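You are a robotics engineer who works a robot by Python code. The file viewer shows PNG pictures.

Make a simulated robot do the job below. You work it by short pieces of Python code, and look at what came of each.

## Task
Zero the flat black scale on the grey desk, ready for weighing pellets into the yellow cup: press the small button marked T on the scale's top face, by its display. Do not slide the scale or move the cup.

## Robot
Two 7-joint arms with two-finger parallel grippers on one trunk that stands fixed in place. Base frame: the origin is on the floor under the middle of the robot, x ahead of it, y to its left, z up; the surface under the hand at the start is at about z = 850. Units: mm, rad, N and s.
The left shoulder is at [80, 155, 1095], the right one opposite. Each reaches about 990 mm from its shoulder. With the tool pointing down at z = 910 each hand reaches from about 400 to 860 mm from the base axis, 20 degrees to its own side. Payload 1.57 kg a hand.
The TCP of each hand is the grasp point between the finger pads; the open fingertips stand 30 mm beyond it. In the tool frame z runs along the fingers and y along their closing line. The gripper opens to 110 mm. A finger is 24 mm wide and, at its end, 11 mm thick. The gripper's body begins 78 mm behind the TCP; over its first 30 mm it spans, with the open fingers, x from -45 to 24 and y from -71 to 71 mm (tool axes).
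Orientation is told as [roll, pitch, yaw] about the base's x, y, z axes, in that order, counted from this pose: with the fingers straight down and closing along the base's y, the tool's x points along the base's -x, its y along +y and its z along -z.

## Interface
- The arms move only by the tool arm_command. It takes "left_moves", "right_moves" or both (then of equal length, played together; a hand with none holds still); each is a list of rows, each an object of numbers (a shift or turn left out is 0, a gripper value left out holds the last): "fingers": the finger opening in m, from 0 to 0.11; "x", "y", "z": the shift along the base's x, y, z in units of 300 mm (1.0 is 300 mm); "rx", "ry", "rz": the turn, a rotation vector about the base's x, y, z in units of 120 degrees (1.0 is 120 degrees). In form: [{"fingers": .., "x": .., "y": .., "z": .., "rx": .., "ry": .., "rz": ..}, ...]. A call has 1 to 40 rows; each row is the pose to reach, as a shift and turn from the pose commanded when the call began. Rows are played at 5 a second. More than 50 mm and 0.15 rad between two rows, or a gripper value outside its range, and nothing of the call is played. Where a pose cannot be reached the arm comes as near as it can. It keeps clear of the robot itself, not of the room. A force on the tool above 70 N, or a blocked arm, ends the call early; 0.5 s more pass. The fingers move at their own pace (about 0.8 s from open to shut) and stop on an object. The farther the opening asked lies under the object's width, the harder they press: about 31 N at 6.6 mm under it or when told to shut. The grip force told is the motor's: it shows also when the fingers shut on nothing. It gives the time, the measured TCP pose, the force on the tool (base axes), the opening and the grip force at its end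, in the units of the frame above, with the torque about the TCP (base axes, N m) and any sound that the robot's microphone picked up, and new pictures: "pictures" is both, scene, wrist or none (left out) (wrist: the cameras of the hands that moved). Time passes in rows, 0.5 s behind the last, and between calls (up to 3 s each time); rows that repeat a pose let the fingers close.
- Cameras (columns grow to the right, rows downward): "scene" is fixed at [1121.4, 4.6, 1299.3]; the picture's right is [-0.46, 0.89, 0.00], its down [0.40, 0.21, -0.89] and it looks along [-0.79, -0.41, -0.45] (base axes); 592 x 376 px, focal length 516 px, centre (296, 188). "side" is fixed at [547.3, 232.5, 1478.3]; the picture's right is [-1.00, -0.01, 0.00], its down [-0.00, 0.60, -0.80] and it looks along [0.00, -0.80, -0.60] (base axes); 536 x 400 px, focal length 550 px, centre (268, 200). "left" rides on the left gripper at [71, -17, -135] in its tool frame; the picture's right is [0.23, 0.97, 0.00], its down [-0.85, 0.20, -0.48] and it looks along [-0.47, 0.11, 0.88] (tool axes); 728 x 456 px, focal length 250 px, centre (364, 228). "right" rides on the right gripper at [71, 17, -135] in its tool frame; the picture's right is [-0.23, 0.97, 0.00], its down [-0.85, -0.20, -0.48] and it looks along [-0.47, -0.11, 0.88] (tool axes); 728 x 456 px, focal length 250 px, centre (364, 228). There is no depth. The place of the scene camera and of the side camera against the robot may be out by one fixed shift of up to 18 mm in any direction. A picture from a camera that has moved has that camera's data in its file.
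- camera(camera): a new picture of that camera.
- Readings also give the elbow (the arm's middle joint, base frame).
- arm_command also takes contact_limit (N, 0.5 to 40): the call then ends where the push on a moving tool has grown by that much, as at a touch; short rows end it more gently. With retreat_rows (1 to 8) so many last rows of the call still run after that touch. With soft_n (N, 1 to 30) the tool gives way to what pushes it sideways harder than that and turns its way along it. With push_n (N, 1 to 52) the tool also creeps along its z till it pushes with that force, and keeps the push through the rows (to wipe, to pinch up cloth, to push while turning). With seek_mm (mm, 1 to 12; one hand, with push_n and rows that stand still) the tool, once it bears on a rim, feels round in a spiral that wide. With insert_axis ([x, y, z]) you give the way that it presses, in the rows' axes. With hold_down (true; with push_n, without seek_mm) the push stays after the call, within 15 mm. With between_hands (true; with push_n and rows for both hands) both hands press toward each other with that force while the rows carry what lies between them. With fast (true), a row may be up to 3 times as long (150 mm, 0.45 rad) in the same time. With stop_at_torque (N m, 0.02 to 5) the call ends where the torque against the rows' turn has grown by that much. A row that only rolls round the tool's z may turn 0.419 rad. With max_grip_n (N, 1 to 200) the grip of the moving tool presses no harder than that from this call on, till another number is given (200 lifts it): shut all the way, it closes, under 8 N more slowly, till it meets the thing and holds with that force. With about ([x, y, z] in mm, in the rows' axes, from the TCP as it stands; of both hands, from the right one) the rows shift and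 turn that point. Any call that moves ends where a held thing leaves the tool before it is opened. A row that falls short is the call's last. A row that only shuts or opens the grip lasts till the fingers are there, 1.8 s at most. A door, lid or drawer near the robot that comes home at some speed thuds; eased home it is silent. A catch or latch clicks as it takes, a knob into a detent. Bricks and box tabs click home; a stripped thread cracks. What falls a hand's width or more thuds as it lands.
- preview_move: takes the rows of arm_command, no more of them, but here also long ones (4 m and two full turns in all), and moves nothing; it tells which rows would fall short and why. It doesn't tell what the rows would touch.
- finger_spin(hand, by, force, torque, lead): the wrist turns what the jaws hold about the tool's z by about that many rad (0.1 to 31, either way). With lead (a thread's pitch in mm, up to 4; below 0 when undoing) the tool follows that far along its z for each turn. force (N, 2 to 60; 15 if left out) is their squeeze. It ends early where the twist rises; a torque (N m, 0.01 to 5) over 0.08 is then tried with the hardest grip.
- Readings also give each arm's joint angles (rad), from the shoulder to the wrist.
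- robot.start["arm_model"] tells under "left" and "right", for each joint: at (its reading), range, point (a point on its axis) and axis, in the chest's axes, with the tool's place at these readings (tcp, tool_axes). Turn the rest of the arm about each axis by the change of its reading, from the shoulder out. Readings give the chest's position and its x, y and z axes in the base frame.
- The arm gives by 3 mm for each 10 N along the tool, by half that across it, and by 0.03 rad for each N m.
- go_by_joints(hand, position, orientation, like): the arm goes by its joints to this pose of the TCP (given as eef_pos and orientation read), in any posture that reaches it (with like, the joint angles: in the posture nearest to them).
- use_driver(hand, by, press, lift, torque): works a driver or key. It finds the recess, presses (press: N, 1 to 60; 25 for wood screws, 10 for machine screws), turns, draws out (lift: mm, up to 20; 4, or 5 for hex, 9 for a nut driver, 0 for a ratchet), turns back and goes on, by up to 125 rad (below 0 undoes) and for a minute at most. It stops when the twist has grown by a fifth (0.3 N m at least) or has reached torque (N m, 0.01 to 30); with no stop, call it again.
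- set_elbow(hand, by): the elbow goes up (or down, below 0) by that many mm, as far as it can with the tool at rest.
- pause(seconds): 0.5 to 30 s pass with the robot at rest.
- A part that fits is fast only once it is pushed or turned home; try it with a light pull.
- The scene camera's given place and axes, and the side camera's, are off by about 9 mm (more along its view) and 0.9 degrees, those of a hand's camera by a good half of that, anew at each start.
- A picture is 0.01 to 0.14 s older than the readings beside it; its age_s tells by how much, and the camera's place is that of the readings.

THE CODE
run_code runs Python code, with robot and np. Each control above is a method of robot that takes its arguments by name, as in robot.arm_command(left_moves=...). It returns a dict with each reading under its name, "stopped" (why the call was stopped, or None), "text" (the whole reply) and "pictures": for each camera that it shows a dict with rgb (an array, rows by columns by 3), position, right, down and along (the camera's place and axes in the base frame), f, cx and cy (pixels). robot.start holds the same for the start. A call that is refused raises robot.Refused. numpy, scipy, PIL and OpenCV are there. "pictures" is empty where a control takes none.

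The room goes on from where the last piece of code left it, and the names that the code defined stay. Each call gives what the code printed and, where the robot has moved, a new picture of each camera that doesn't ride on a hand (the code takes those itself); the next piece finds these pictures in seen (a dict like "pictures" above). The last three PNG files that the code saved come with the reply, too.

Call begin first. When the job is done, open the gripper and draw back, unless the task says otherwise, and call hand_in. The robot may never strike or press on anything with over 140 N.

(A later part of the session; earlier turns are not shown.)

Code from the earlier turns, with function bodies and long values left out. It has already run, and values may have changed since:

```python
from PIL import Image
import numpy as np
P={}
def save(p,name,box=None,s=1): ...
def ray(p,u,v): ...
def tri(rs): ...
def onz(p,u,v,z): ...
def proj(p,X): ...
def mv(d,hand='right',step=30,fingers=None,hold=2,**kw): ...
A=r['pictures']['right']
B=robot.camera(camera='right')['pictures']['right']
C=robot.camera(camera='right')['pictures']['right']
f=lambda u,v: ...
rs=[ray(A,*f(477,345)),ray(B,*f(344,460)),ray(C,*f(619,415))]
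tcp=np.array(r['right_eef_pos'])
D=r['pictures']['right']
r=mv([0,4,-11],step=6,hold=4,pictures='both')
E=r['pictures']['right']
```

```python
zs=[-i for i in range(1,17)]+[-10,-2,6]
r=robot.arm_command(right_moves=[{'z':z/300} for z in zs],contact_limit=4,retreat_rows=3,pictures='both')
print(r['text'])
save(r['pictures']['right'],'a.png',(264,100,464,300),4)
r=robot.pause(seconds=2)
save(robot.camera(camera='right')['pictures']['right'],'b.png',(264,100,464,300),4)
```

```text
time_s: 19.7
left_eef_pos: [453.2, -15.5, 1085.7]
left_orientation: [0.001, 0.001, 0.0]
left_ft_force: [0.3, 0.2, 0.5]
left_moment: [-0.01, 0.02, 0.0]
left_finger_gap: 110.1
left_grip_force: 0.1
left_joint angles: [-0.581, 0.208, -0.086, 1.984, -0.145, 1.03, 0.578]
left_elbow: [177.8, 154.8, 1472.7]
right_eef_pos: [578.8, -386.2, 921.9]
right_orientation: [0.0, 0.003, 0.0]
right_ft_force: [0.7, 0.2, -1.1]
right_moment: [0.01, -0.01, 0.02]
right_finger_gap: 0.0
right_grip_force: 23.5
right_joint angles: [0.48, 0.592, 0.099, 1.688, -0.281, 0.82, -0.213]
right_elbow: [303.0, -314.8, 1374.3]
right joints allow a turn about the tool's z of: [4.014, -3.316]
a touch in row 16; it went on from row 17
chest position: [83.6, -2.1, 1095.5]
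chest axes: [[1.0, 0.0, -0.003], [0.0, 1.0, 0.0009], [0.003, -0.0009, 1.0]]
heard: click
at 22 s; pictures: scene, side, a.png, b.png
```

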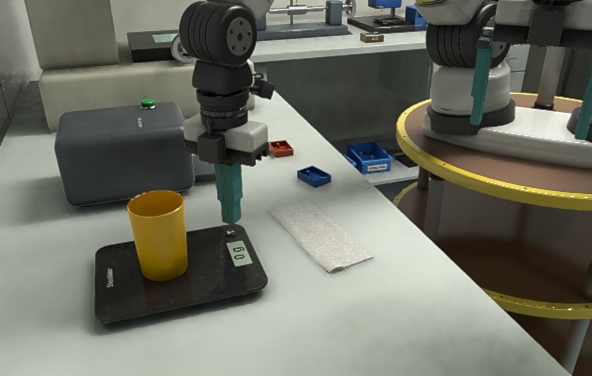

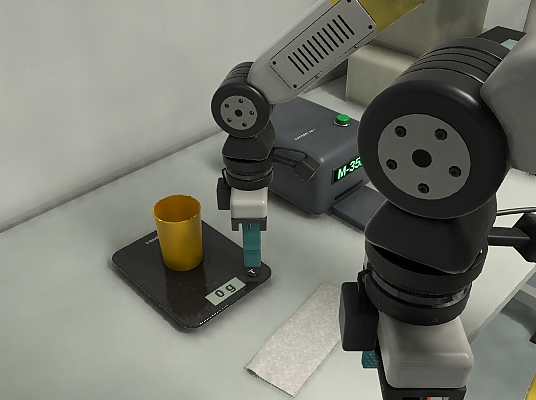

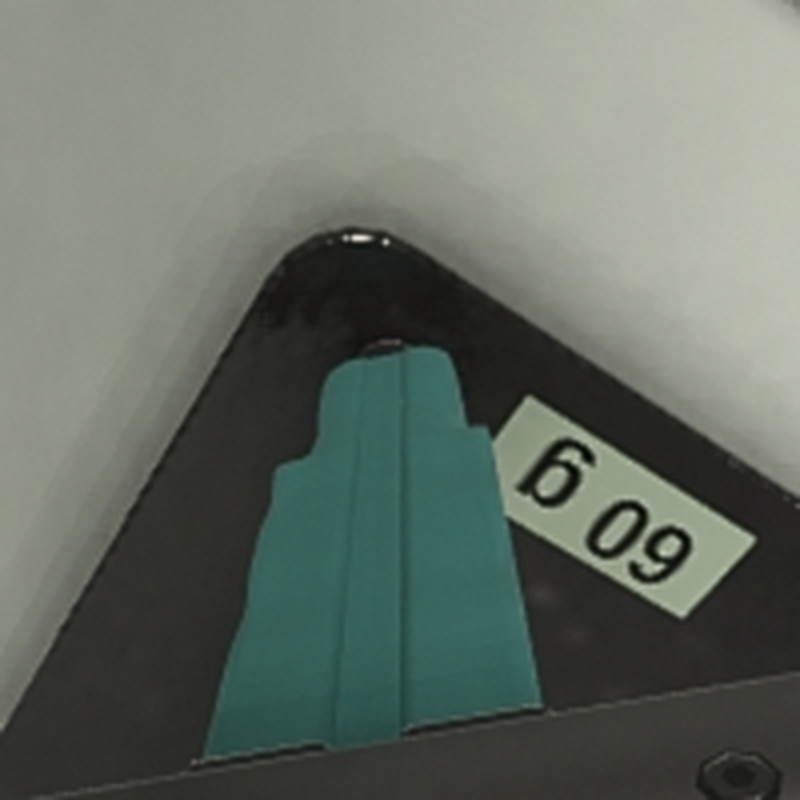

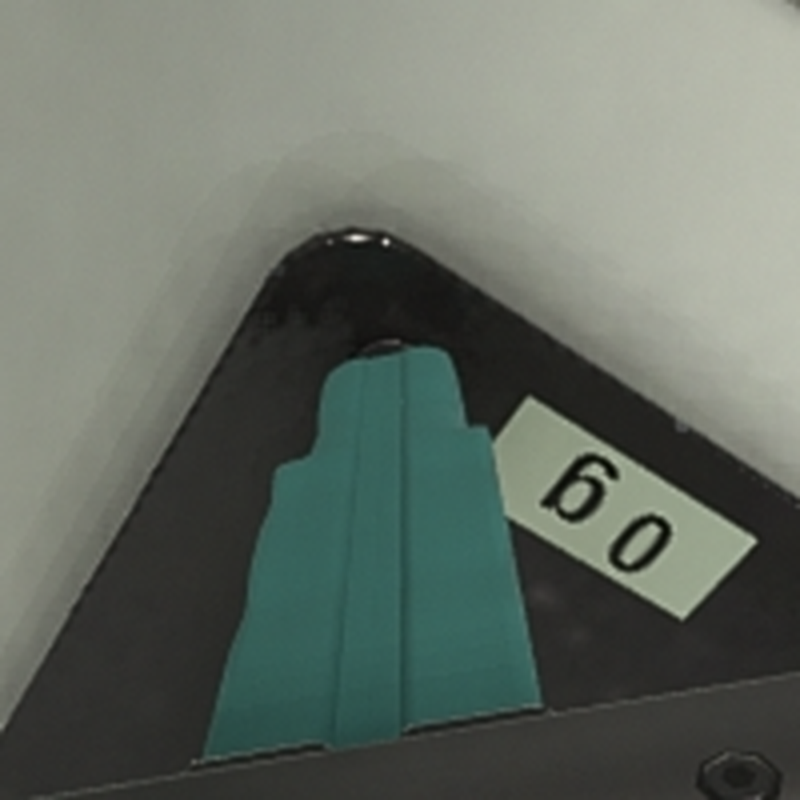

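```python
mv([0,0,140],pictures='none')
mv([-90,0,10],fingers=0.11,hold=5,pictures='none')
robot.pause(seconds=5)
S=robot.camera(camera='side')['pictures']['side'];S2=robot.camera(camera='scene')['pictures']['scene']
def pair(p,q,box,name):
    a=Image.fromarray(np.asarray(p['rgb']).astype(np.uint8)).crop(box);b=Image.fromarray(np.asarray(q['rgb']).astype(np.uint8)).crop(box)
    im=Image.new('RGB',(a.width*2,a.height));im.paste(a,(0,0));im.paste(b,(a.width,0));im.resize((im.width*3,im.height*3),Image.LANCZOS).save(name)
pair(P['side'],S,(100,180,290,340),'sd.png');pair(P['scene'],S2,(80,170,290,340),'sc.png')
```

```text
None [578.2, -385.1, 1063.1] [0.0, 0.003, 0.002] [-0.5, -0.3, -1.5] 0.0
None [489.1, -384.3, 1071.4] [0.0, -0.001, 0.0] [-0.1, -0.1, 0.1] 109.7
at 30 s; pictures: scene, side, sd.png, sc.png
```

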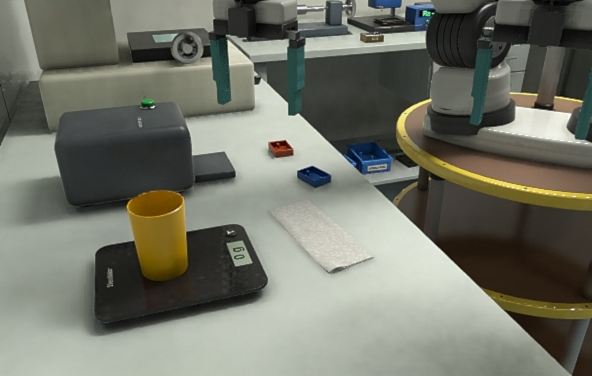

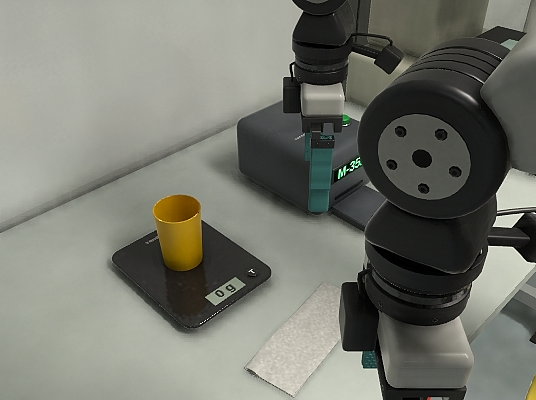

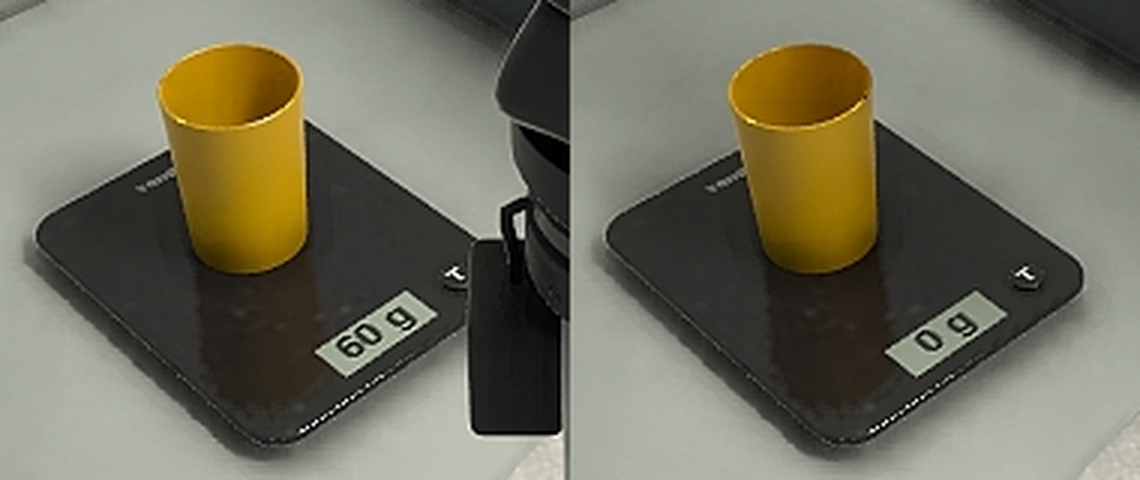

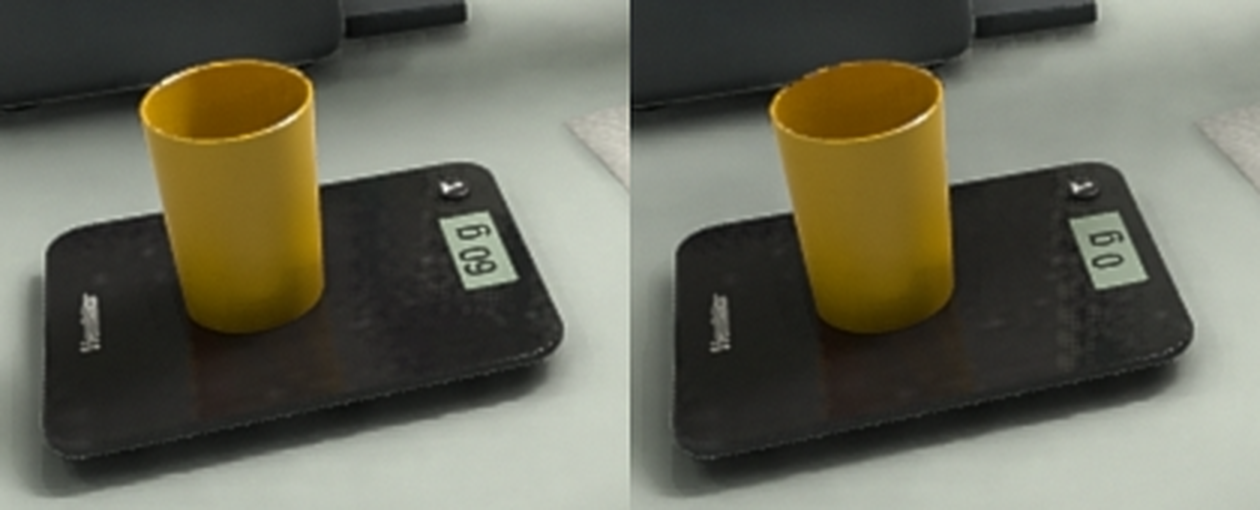

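Request:
hand_in()

```text
Handed in.
```

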